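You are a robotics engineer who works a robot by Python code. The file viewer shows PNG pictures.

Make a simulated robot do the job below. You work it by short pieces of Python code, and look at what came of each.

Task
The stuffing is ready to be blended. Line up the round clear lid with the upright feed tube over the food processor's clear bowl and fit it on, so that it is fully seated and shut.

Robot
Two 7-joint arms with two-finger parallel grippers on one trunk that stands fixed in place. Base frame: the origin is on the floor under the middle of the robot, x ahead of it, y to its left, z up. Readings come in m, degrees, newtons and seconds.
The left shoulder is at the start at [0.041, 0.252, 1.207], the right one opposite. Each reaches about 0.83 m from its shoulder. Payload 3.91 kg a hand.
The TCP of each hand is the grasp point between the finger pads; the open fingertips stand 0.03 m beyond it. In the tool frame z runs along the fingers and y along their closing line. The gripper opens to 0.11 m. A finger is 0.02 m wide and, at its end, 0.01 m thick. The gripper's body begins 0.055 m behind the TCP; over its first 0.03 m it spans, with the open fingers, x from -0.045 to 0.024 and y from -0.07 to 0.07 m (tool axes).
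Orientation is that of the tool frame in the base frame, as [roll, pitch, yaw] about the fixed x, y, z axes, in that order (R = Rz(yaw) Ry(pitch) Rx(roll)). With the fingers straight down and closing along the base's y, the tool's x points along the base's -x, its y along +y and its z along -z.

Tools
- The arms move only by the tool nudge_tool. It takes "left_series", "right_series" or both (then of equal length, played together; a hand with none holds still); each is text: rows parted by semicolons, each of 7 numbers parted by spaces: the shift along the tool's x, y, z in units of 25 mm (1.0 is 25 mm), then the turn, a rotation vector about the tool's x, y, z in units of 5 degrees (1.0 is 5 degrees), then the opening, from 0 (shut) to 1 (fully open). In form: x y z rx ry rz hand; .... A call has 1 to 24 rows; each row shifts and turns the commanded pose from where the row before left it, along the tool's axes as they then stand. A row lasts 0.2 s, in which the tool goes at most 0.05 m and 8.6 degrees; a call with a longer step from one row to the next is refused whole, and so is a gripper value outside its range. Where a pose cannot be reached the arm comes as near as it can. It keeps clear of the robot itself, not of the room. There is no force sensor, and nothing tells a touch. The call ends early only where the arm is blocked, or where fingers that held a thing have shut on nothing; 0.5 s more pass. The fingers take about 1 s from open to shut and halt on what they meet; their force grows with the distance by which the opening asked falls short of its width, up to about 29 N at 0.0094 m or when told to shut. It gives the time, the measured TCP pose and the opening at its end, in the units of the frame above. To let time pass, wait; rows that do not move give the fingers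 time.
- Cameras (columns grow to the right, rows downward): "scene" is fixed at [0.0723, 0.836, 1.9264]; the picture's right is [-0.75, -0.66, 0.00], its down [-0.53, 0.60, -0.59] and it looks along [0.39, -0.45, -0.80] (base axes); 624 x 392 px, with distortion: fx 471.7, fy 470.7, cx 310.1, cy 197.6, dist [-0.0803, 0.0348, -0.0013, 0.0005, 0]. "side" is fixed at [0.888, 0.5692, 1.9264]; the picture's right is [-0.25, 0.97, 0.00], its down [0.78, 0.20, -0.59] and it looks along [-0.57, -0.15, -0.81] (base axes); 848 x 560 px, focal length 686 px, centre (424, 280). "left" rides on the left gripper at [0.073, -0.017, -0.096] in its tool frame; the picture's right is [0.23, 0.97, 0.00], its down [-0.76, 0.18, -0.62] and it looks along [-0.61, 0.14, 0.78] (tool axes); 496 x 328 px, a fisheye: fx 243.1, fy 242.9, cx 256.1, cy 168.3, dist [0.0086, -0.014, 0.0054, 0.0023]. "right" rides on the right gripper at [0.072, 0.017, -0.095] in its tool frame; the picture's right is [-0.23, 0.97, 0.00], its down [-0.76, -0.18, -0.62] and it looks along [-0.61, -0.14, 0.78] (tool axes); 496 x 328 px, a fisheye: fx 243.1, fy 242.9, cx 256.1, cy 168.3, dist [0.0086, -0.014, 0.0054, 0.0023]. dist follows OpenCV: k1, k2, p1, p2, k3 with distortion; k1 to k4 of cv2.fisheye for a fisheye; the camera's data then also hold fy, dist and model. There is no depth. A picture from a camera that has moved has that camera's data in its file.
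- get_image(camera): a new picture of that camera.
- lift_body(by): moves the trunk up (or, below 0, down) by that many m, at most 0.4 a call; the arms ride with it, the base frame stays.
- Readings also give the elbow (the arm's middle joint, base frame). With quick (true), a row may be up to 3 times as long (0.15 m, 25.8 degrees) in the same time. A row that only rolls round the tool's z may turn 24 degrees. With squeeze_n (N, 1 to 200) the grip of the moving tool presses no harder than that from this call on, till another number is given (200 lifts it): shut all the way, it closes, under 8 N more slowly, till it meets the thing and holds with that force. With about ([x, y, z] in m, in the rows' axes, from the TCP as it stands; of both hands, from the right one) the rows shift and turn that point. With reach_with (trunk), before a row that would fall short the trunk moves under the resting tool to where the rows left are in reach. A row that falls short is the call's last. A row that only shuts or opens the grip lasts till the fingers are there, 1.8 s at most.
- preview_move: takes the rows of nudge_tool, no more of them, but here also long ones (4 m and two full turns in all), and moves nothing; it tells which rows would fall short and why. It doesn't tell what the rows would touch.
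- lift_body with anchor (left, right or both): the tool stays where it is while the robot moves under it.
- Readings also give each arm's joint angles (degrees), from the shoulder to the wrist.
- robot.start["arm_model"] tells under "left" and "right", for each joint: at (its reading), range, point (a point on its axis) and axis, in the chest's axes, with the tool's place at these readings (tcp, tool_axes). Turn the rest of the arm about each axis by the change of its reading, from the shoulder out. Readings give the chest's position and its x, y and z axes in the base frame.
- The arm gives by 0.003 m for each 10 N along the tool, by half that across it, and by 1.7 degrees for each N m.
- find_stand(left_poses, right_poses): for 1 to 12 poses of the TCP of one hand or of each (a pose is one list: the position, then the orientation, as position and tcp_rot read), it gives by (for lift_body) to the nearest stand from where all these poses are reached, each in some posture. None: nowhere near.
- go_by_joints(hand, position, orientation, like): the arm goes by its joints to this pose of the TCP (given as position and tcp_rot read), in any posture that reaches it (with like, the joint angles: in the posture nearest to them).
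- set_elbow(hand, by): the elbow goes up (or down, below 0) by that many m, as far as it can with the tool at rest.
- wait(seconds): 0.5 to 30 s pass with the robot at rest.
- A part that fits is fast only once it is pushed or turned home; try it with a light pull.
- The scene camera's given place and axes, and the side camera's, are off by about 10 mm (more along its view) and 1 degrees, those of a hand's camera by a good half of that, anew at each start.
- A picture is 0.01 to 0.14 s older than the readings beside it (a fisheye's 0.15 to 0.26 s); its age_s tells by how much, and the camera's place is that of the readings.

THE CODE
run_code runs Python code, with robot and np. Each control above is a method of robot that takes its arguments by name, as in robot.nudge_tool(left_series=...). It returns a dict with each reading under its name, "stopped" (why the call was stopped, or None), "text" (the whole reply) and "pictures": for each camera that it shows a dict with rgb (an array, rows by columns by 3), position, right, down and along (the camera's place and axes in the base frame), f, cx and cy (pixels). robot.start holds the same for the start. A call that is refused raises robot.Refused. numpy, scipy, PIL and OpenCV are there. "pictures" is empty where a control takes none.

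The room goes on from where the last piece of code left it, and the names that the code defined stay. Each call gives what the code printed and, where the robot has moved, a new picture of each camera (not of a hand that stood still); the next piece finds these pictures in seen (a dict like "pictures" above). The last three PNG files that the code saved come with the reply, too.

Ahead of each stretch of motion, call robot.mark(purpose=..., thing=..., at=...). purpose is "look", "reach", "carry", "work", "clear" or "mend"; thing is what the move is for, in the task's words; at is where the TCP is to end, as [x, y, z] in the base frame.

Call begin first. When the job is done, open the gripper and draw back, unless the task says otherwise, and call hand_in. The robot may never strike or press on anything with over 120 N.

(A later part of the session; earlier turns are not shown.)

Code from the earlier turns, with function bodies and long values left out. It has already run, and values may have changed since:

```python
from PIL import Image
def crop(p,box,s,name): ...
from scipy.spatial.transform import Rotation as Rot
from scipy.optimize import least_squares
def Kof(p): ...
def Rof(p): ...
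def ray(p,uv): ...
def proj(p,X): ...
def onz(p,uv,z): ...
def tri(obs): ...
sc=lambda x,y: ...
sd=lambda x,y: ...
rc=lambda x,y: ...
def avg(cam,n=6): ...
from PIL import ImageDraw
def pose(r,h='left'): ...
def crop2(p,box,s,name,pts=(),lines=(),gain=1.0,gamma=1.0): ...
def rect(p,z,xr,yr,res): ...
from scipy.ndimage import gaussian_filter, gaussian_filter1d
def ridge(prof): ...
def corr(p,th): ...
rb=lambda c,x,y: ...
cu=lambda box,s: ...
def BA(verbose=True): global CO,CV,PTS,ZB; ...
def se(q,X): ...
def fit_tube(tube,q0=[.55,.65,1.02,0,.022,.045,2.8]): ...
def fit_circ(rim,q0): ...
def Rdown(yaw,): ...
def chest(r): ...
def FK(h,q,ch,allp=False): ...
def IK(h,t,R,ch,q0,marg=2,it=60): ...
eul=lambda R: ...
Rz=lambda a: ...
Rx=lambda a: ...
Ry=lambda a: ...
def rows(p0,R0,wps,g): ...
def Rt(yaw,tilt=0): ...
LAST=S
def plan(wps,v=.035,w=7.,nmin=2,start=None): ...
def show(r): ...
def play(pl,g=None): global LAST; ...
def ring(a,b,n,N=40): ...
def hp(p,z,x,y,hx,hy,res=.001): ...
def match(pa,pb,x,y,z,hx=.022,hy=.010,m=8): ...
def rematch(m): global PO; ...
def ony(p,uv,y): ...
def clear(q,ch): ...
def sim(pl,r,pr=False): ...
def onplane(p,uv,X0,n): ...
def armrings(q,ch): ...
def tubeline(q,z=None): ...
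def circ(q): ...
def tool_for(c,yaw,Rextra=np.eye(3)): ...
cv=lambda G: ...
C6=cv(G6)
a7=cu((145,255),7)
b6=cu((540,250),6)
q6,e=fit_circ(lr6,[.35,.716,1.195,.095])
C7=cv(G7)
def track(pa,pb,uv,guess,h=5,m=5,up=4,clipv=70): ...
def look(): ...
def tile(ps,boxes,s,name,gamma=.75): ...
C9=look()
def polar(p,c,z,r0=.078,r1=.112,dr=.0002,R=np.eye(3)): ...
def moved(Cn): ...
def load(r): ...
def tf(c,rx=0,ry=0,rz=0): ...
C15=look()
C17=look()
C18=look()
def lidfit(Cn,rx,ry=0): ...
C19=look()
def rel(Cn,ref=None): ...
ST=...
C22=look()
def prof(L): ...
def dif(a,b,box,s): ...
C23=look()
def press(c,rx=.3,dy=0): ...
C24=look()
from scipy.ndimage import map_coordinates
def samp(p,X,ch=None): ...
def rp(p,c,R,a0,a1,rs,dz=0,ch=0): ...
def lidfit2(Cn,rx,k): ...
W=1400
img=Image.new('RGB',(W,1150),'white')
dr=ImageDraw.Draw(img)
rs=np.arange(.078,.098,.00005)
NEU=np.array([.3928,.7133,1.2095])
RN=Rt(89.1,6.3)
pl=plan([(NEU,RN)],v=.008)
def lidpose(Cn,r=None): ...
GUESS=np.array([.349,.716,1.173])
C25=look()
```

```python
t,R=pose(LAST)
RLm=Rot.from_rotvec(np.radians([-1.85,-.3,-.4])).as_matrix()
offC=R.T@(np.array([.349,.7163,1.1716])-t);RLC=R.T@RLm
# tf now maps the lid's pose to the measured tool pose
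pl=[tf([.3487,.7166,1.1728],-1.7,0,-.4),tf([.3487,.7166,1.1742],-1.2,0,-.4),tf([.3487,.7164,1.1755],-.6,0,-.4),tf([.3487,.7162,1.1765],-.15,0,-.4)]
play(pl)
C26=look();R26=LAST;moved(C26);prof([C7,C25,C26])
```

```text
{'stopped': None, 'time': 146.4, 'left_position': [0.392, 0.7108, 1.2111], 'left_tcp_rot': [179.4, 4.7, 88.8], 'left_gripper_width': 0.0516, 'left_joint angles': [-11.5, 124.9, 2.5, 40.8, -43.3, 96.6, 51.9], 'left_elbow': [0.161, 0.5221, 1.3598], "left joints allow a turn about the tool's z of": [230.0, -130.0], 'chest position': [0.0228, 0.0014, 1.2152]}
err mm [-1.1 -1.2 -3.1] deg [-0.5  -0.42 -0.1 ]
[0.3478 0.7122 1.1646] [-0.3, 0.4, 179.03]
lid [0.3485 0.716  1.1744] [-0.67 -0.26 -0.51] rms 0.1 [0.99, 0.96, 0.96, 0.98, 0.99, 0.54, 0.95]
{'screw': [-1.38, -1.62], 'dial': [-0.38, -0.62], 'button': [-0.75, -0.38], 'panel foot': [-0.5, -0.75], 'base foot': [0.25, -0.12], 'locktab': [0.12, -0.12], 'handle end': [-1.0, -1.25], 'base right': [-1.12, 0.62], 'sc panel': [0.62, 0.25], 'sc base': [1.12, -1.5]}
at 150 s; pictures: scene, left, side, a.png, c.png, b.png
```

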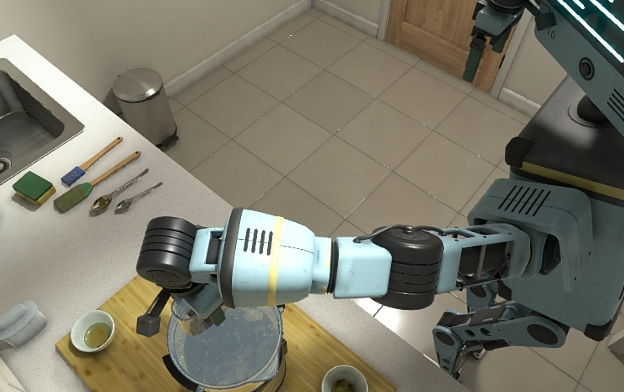

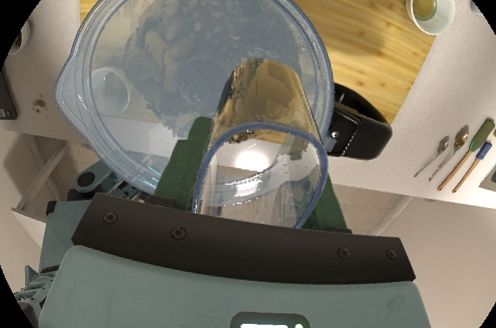

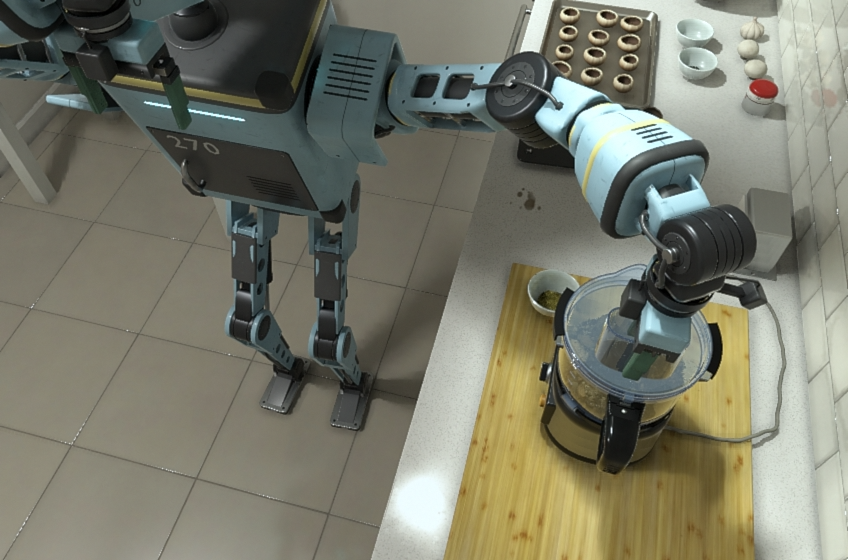

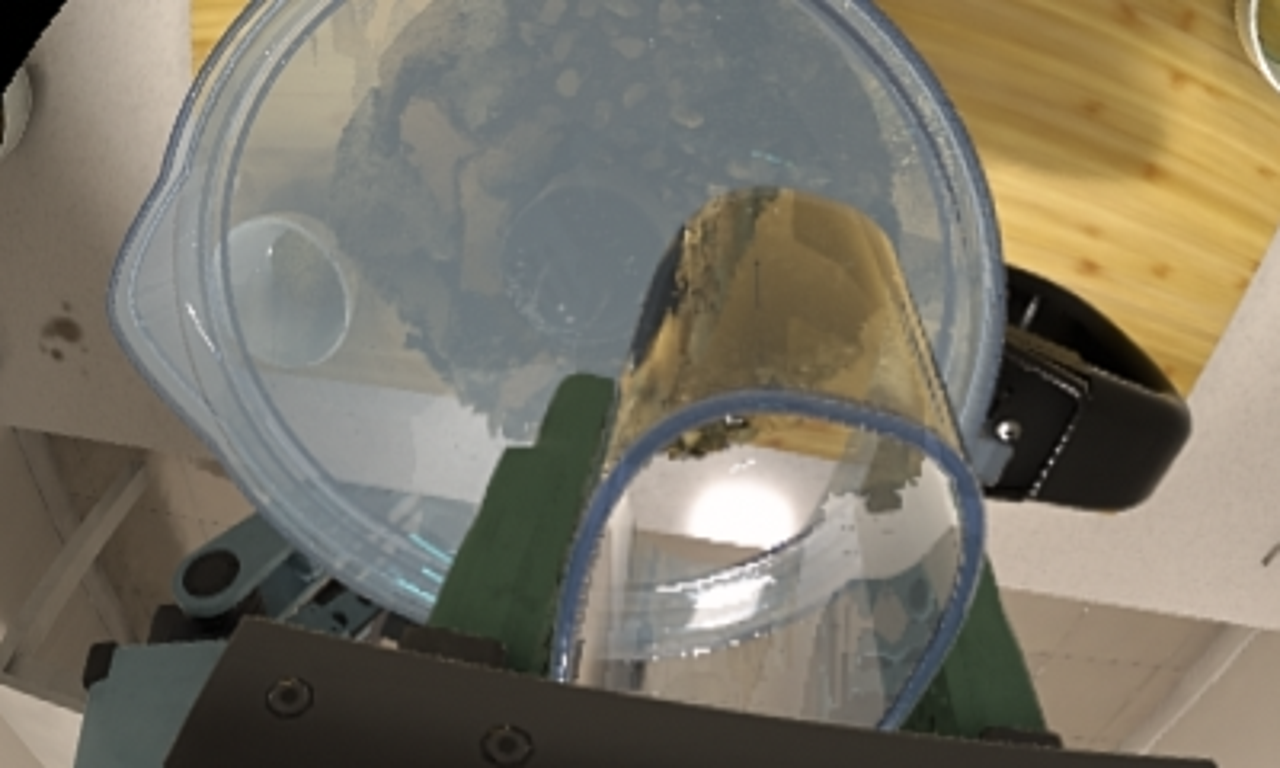

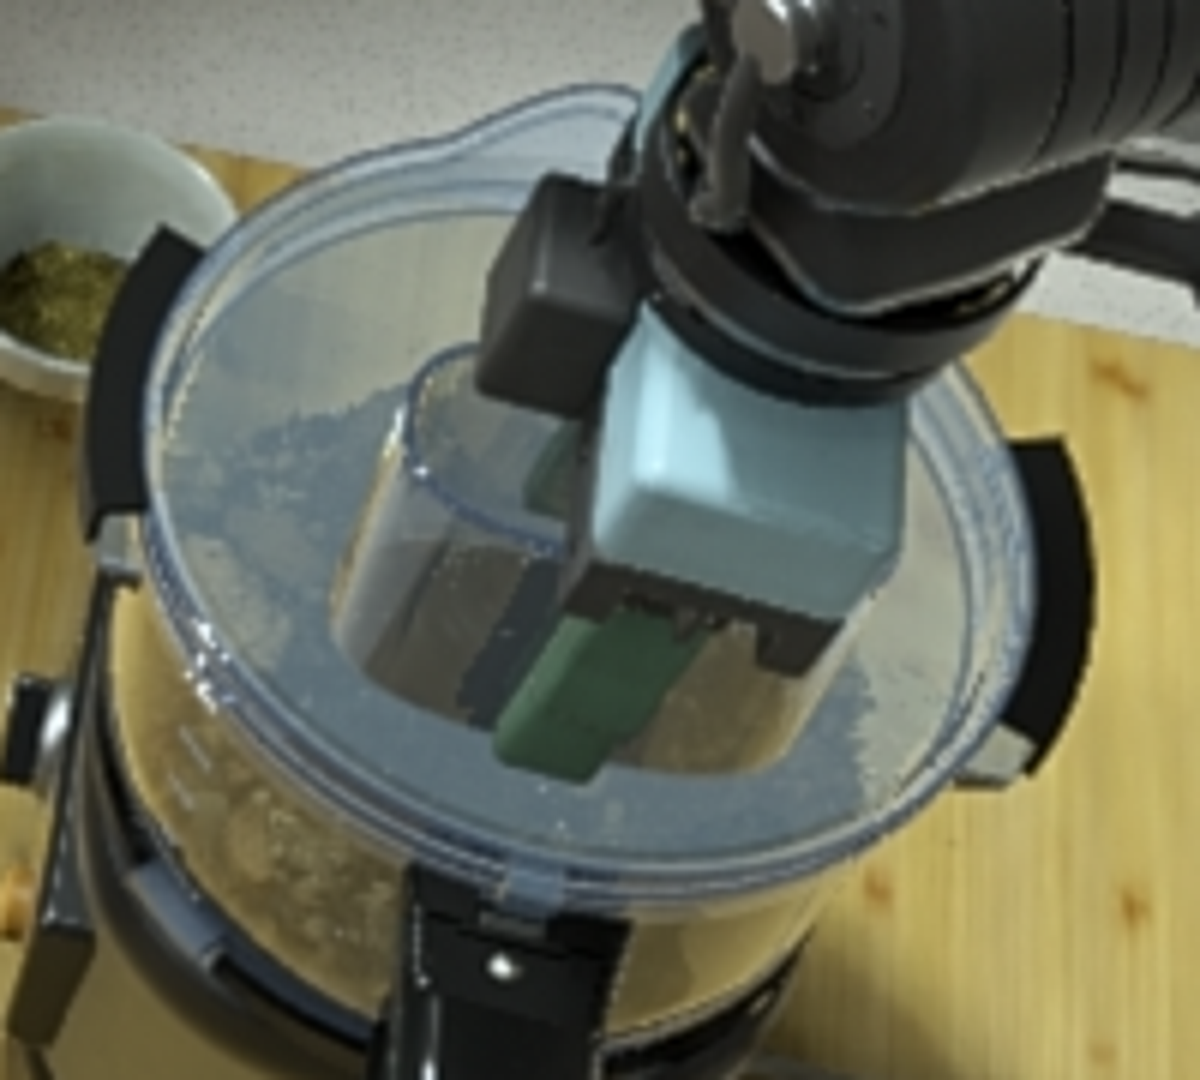

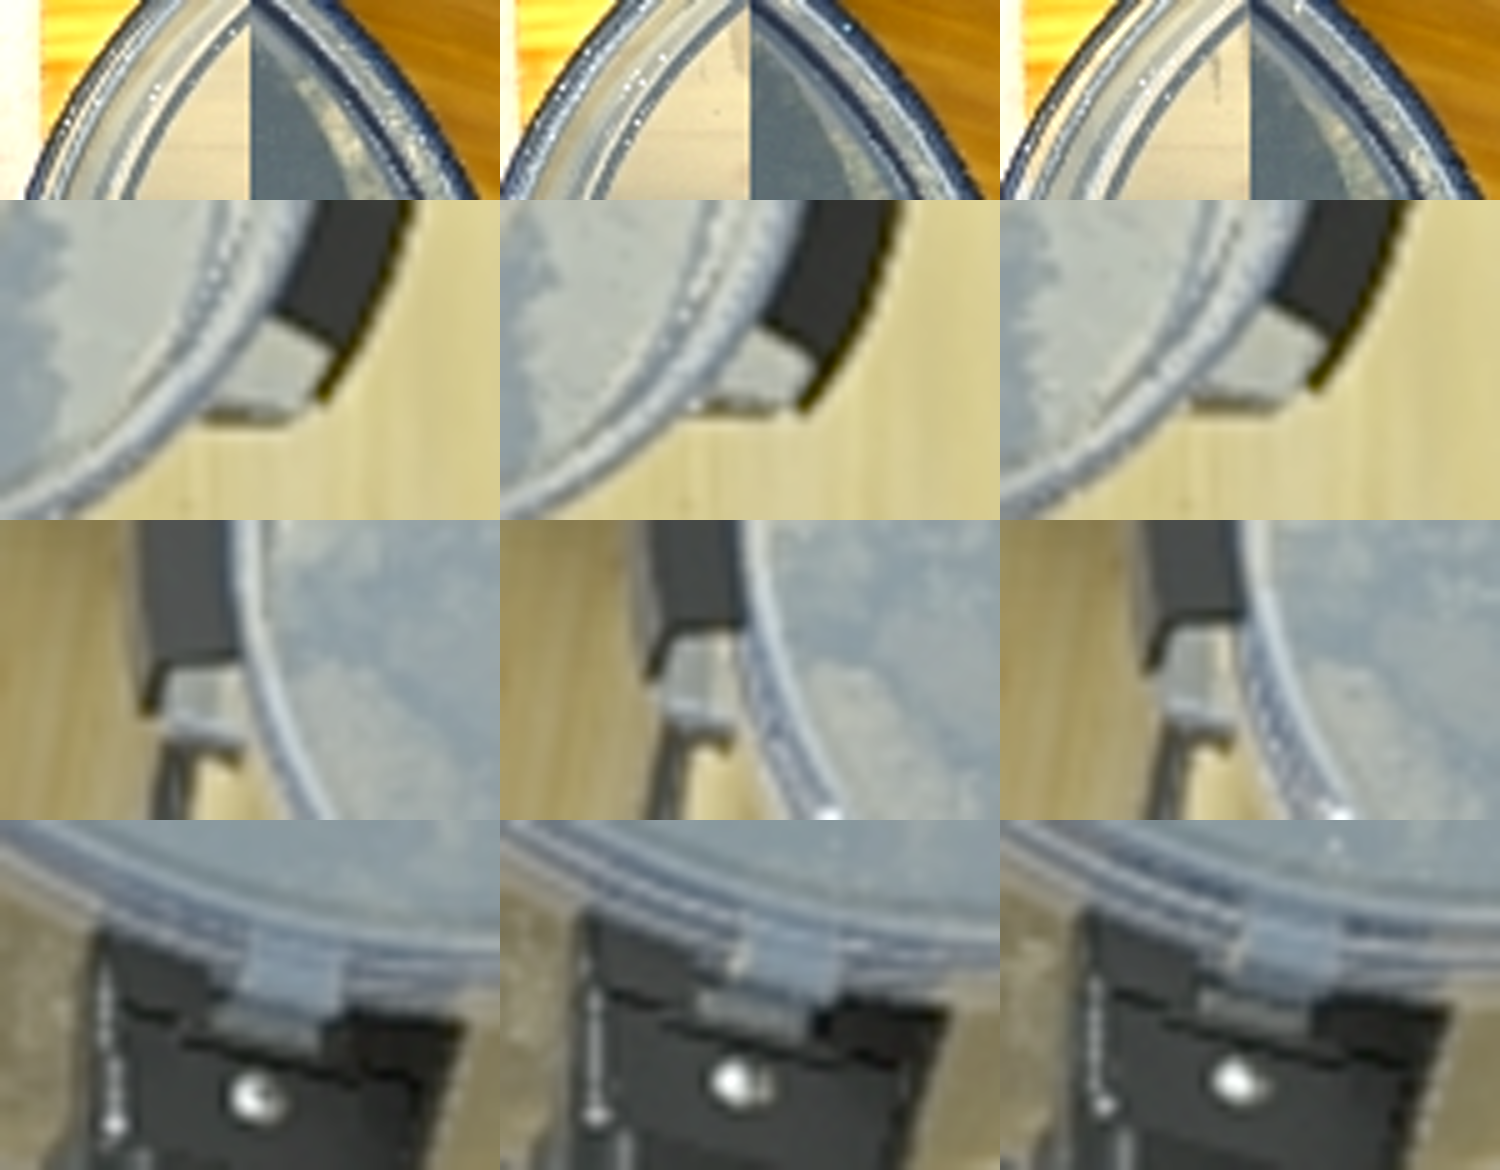

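```python
robot.mark(purpose='work',thing='hook the wall-side clip of the clear lid under its ledge',at=[.393,.712,1.209])
pl=[tf([.3485,.7164,1.1745],-1.2,.1,-.4),tf([.3485,.7166,1.172],-2.2,.1,-.4),tf([.3485,.7175,1.168],-2.5,.0,-.4),tf([.3485,.7182,1.165],-2.5,-.1,-.4),tf([.3485,.7170,1.169],-2.5,.1,-.4),tf([.3485,.7163,1.171],-2.5,.2,-.4)]
pl+=[tf([.3485,y,1.171],-2.5,.2,-.3) for y in(.7153,.7143,.7133)]
play(pl)
C27=look();R27=LAST;moved(C27);prof([C24,C25,C27]);rel(C27,C25)
def profs(L):
    img=Image.new('RGB',(1400,120+55*len(L)),'white');dr=ImageDraw.Draw(img)
    for x in range(0,1400,35):dr.line([(x,0),(x,1150)],fill=(225,225,225) if x%175 else (170,170,170))
    for i,(k,Cn,rx) in enumerate(L):
        c,R=lidfit2(Cn,rx,k)
        for j,(a0,a1) in enumerate(((44,54),(138,146))):
            pr=rp(Cn['left'],c,R,a0,a1,rs,ch=2 if j==0 else 0)
            dr.line([(j*700+(r-.078)*35000,110+i*55-(v-(110 if j==0 else 140))*(1.2 if j==0 else .7)) for r,v in zip(rs,pr)],fill=['blue','red','green'][i%3])
        dr.text((2,95+i*55),str(k),fill='black')
    img.save('a.png')
profs([(7,C7,1),(9,C9,1),(24,C24,-1.7),(25,C25,-1.9),(26,C26,-.67),(27,C27,-2)])
```

```text
{'stopped': None, 'time': 153.3, 'left_position': [0.3933, 0.7127, 1.209], 'left_tcp_rot': [179.8, 5.6, 88.6], 'left_gripper_width': 0.0516, 'left_joint angles': [-13.2, 124.9, 3.1, 39.1, -42.3, 97.5, 50.9], 'left_elbow': [0.1647, 0.5252, 1.3564], "left joints allow a turn about the tool's z of": [230.0, -130.0], 'chest position': [0.0229, 0.0016, 1.2152]}
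err mm [0.3 2.  0.4] deg [ 0.95 -0.21 -0.42]
[0.3488 0.7136 1.1628] [0.6, -0.0, 178.8]
lid [0.3488 0.716  1.172 ] [-1.59 -0.3  -0.82] rms 0.09 [0.99, 0.94, 0.96, 0.98, 0.98, 0.55, 0.91]
{'screw': [-1.88, -1.5], 'dial': [-0.5, -0.5], 'button': [-0.75, -0.5], 'panel foot': [-0.62, -0.62], 'base foot': [0.25, -0.12], 'locktab': [1.0, 1.12], 'handle end': [-2.5, -1.25], 'base right': [-0.88, 0.12], 'sc panel': [0.62, 0.25], 'sc base': [1.12, -1.25]}
{'screw': [0.62, -0.38], 'hcorner': [1.25, -0.25], 'stuff': [0.62, 0.5], 'spindle': [0.5, 0.0], 'lidtip': [1.0, 0.0], 'tube': [0.0, -0.12], 'tab': [0.5, 0.25]}
at 157 s; pictures: scene, side, c.png, b.png, a.png
```

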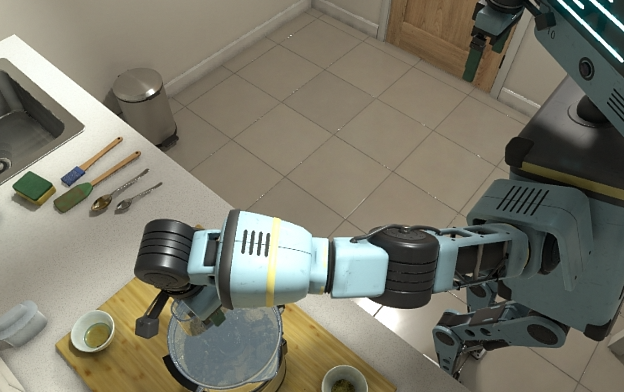

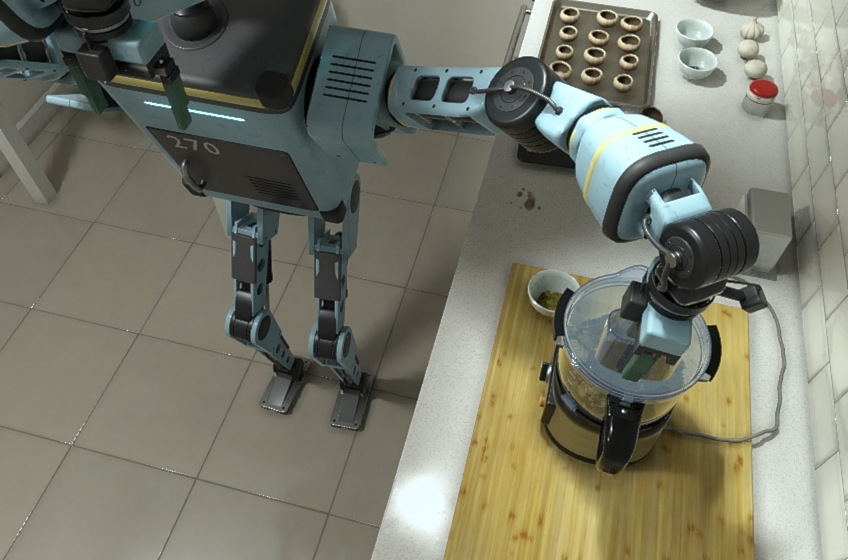

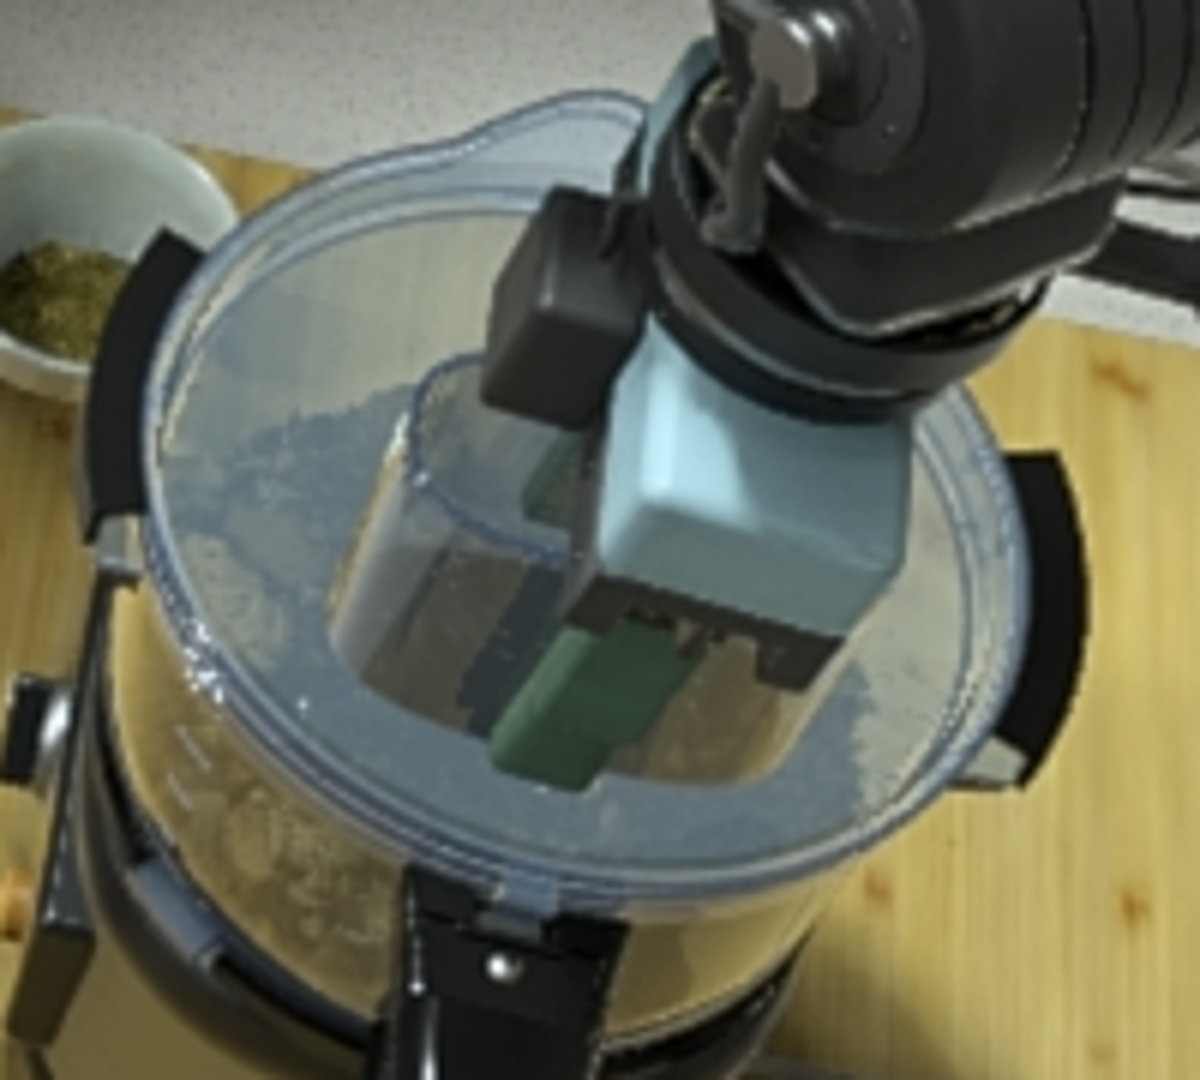

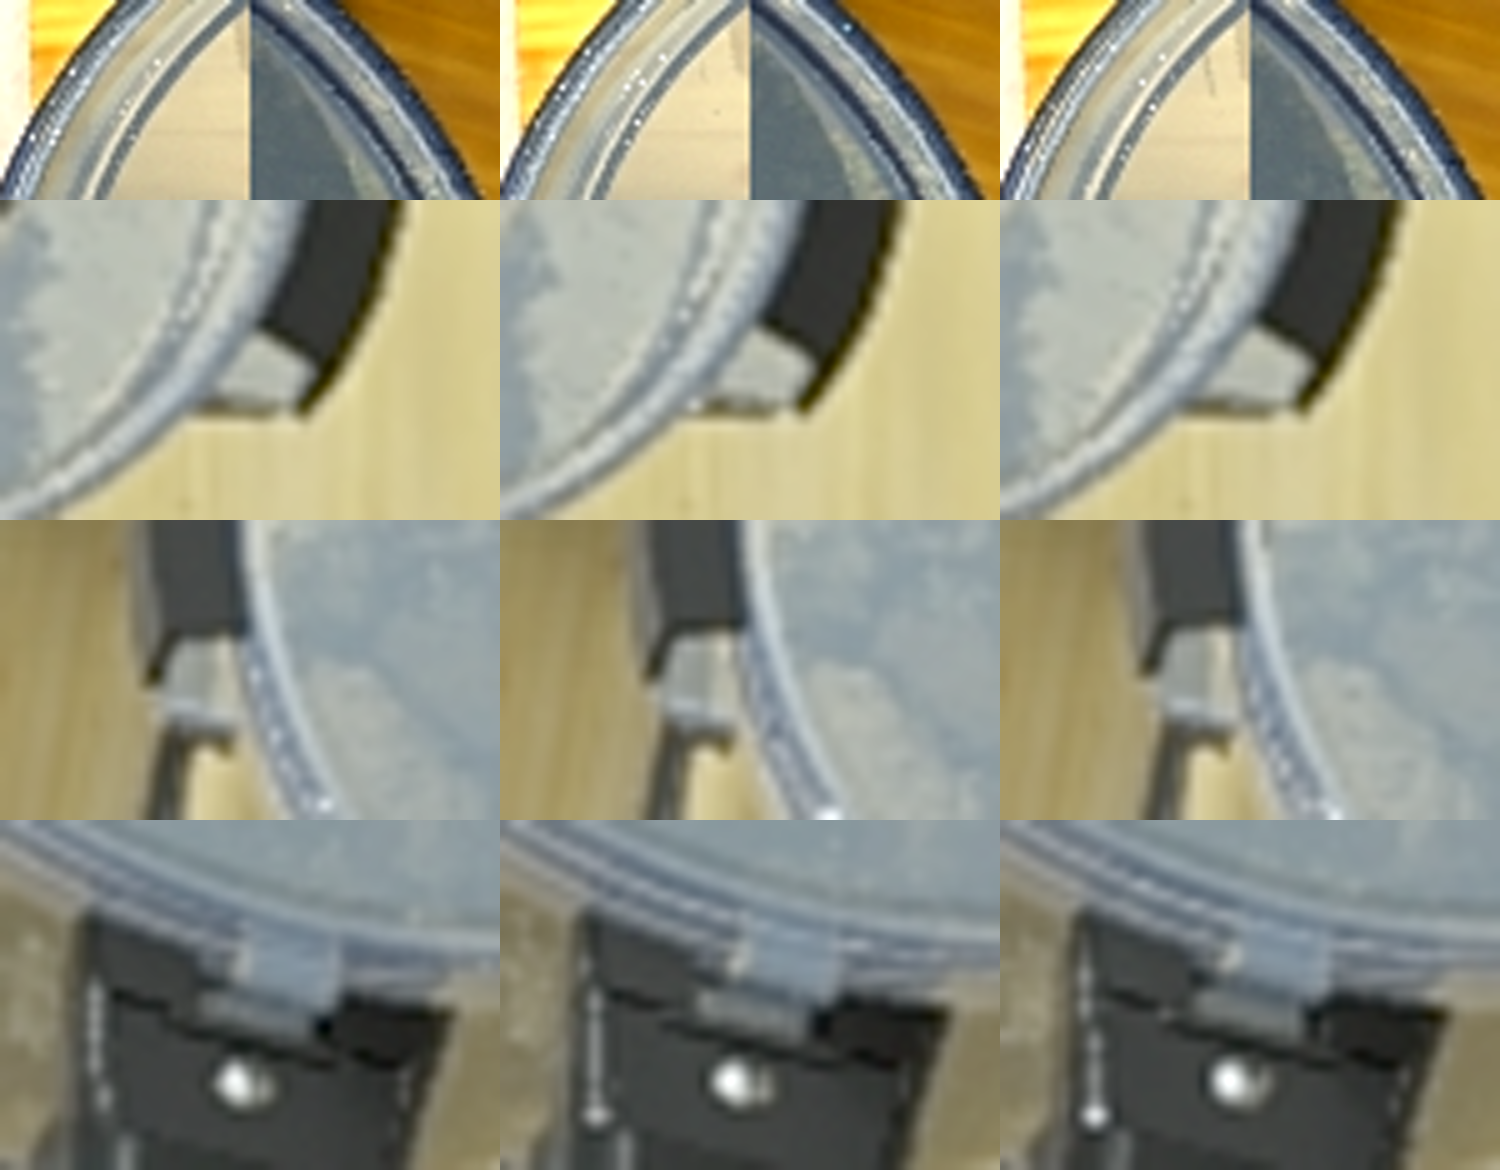

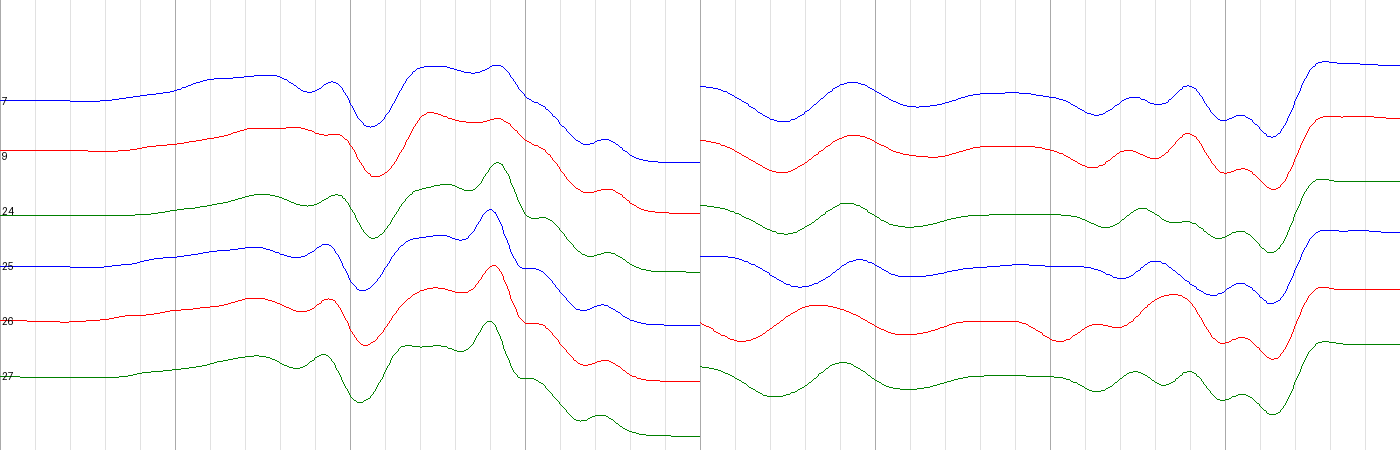

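```python
robot.mark(purpose='work',thing='press the clear lid home on the bowl',at=[.393,.712,1.205])
pl=[tf([.3482,.7133,1.171],-1.8,.2,-.3),tf([.3480,.7135,1.170],-1.2,.2,-.3),tf([.3480,.7142,1.167],-.6,.1,-.3),tf([.3480,.7154,1.163],-.5,0,-.3),tf([.3480,.7166,1.159],-.5,0,-.3),tf([.3480,.7172,1.157],-.5,0,-.3)]
play(pl)
C28=look();R28=LAST;moved(C28);prof([C24,C27,C28]);rel(C28,C25)
profs([(7,C7,1),(9,C9,1),(24,C24,-1.7),(27,C27,-1.6),(28,C28,-1.5)])
```

```text
{'stopped': None, 'time': 159.6, 'left_position': [0.3938, 0.7115, 1.2084], 'left_tcp_rot': [180.0, 4.6, 89.0], 'left_gripper_width': 0.0516, 'left_joint angles': [-13.1, 125.0, 2.7, 39.8, -42.8, 96.6, 51.6], 'left_elbow': [0.1661, 0.5253, 1.3562], "left joints allow a turn about the tool's z of": [230.0, -130.0], 'chest position': [0.0207, -0.001, 1.2157]}
err mm [ 1.4 -1.8 13.7] deg [-0.04  0.18 -0.04]
[0.3492 0.7129 1.1624] [-0.4, -0.2, 179.18]
lid [0.3487 0.7154 1.1721] [-1.51  0.08 -0.89] rms 0.08 [1.0, 0.95, 0.97, 0.98, 0.99, 0.69, 0.94]
{'screw': [-2.12, -1.75], 'dial': [-0.62, -0.5], 'button': [-0.88, -0.5], 'panel foot': [-0.62, -0.75], 'base foot': [0.12, -0.25], 'locktab': [-0.12, -0.25], 'handle end': [-2.25, -1.75], 'base right': [-1.0, -0.25], 'sc panel': [0.75, 0.12], 'sc base': [1.0, -0.75]}
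{'screw': [0.5, 1.25], 'hcorner': [0.25, 1.12], 'stuff': [1.25, 1.25], 'spindle': [0.75, 0.62], 'lidtip': [0.88, -1.62], 'tube': [0.12, 1.25], 'tab': [0.88, 0.88]}
at 164 s; pictures: scene, side, c.png, b.png, a.png
```

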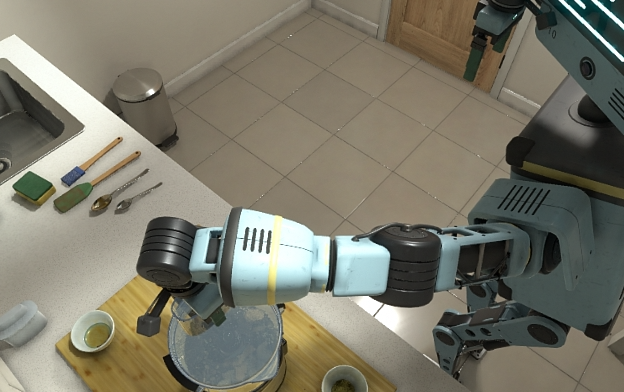

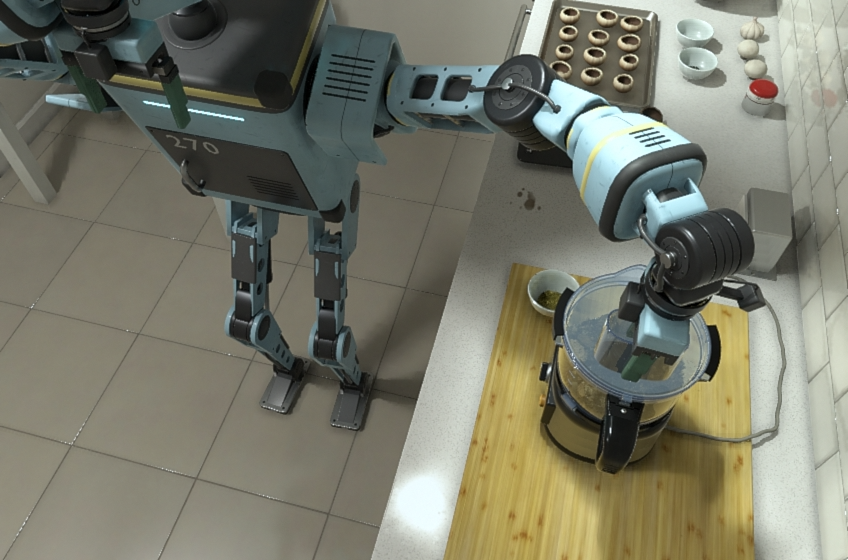

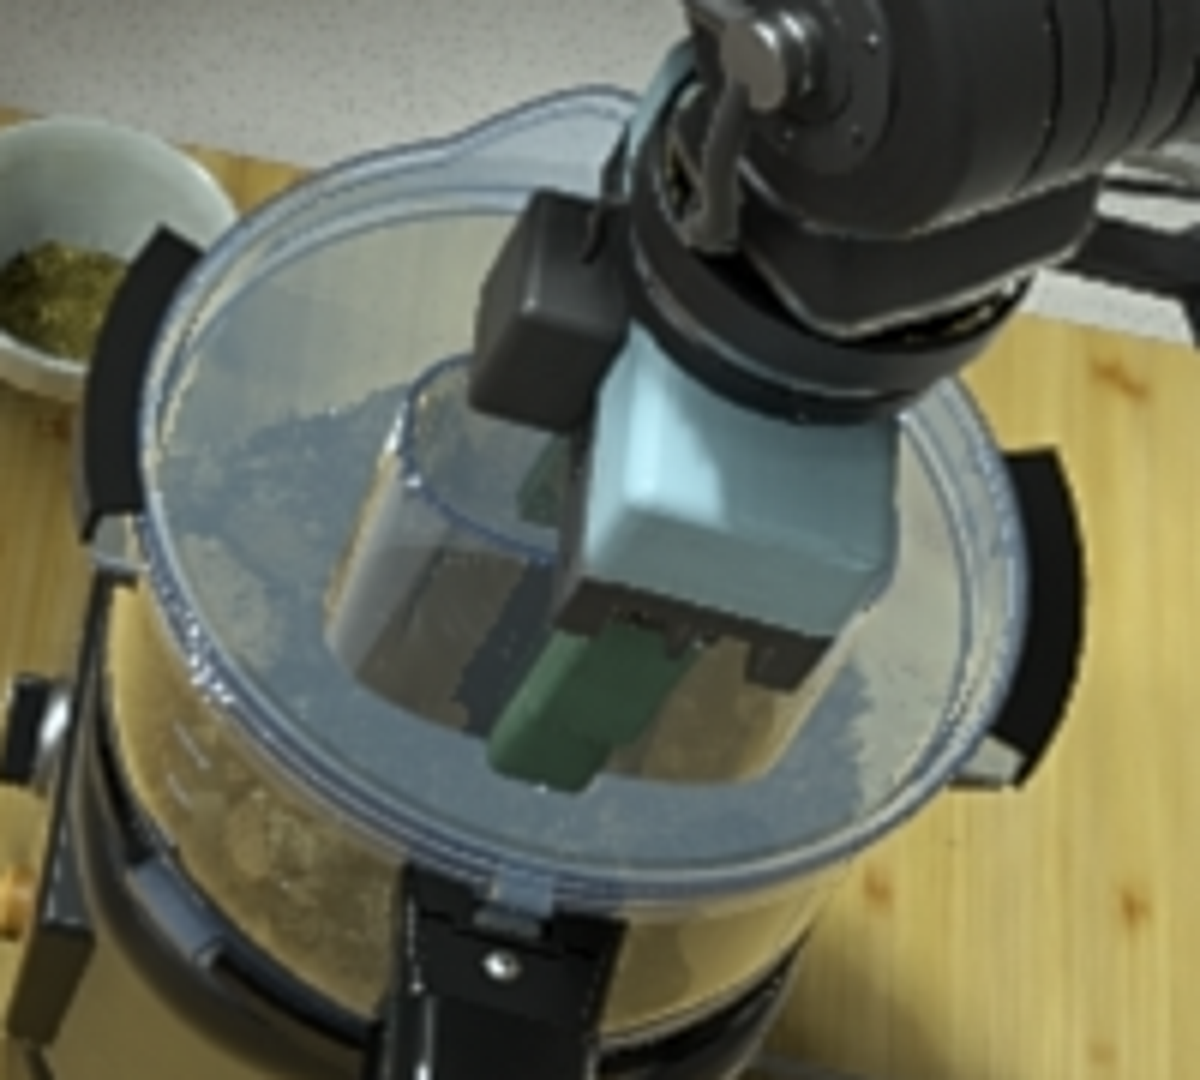

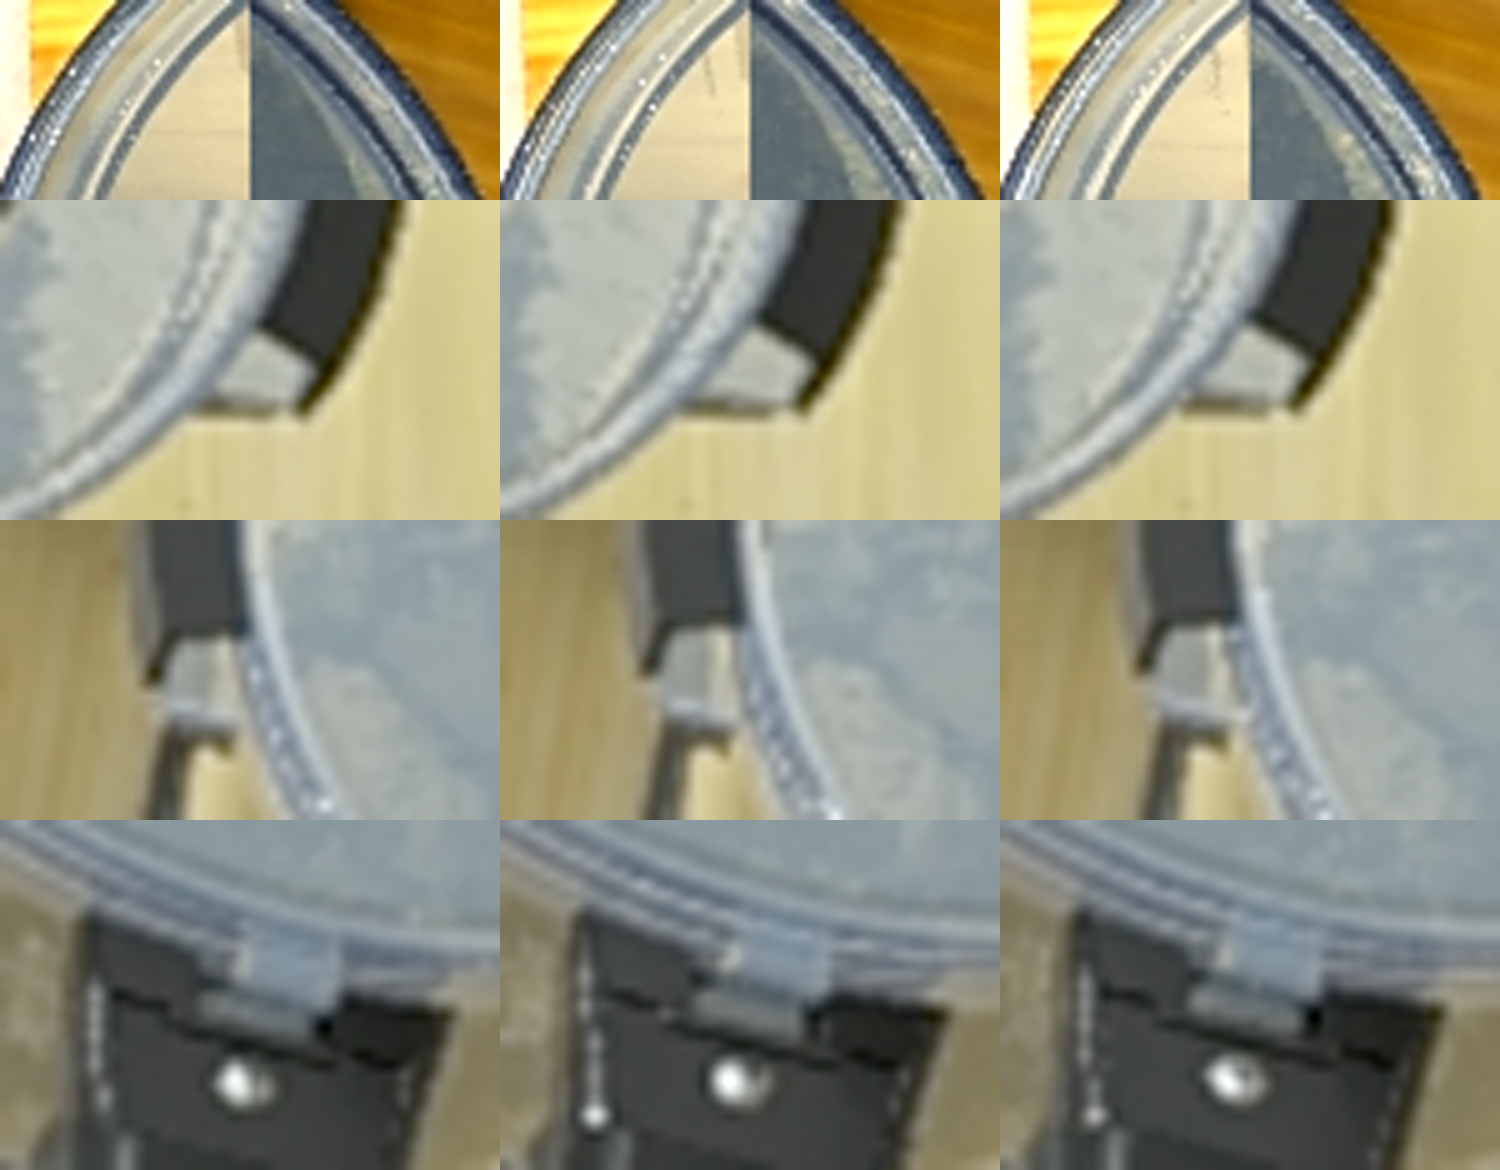

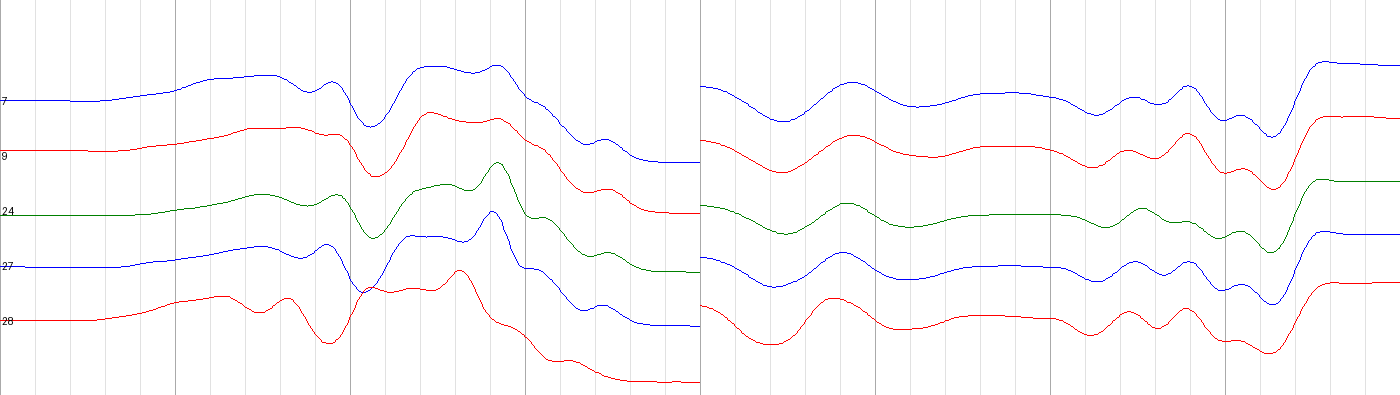

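```python
robot.mark(purpose='mend',thing='ease the cocked clear lid up and level it',at=[.393,.710,1.214])
t,R=pose(LAST)
offC=R.T@(np.array([.3487,.7154,1.172])-t);RLC=R.T@Rot.from_rotvec(np.radians([-1.5,.2,-.7])).as_matrix()
pl=[tf([.348,.7166,1.164],-1.6,0,-.6),tf([.348,.7162,1.171],-1.6,0,-.6),tf([.348,.7162,1.174],-1.2,0,-.6),tf([.348,.7160,1.176],-.5,0,-.6),tf([.348,.7158,1.1775],0,0,-.6),tf([.348,.7158,1.1775],0,0,-.6),tf([.348,.7158,1.176],-.1,0,-.6)]
play(pl)
C29=look();R29=LAST;moved(C29);prof([C7,C28,C29]);rel(C29,C25)
profs([(7,C7,1),(9,C9,1),(26,C26,-.7),(27,C27,-1.6),(29,C29,0)])
```

```text
{'stopped': None, 'time': 166.0, 'left_position': [0.3919, 0.71, 1.2111], 'left_tcp_rot': [179.4, 3.8, 89.2], 'left_gripper_width': 0.0516, 'left_joint angles': [-9.3, 124.9, 1.1, 43.6, -44.1, 95.0, 53.5], 'left_elbow': [0.1525, 0.5231, 1.3619], "left joints allow a turn about the tool's z of": [230.0, -130.0], 'chest position': [0.0225, 0.0011, 1.2154]}
err mm [-1.1 -1.1 -1.4] deg [-0.61 -0.41  0.14]
[0.3477 0.7119 1.1646] [-1.2, 0.4, 179.43]
lid [0.3484 0.7146 1.1739] [-0.78 -0.44 -0.65] rms 0.09 [0.99, 0.94, 0.96, 0.98, 0.99, 0.55, 0.98]
{'screw': [-2.12, -2.25], 'dial': [-0.5, -0.62], 'button': [-0.75, -0.5], 'panel foot': [-0.62, -0.75], 'base foot': [-1.0, -0.88], 'locktab': [0.5, -0.62], 'handle end': [-0.88, -2.25], 'base right': [-0.75, -0.25], 'sc panel': [0.88, 0.25], 'sc base': [1.0, -0.62]}
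{'screw': [-0.5, -0.25], 'hcorner': [-2.0, -1.12], 'stuff': [0.12, 1.5], 'spindle': [0.25, 0.12], 'lidtip': [0.0, -0.25], 'tube': [-0.38, 1.5], 'tab': [-0.12, 1.38]}
at 170 s; pictures: scene, side, c.png, b.png, a.png
```

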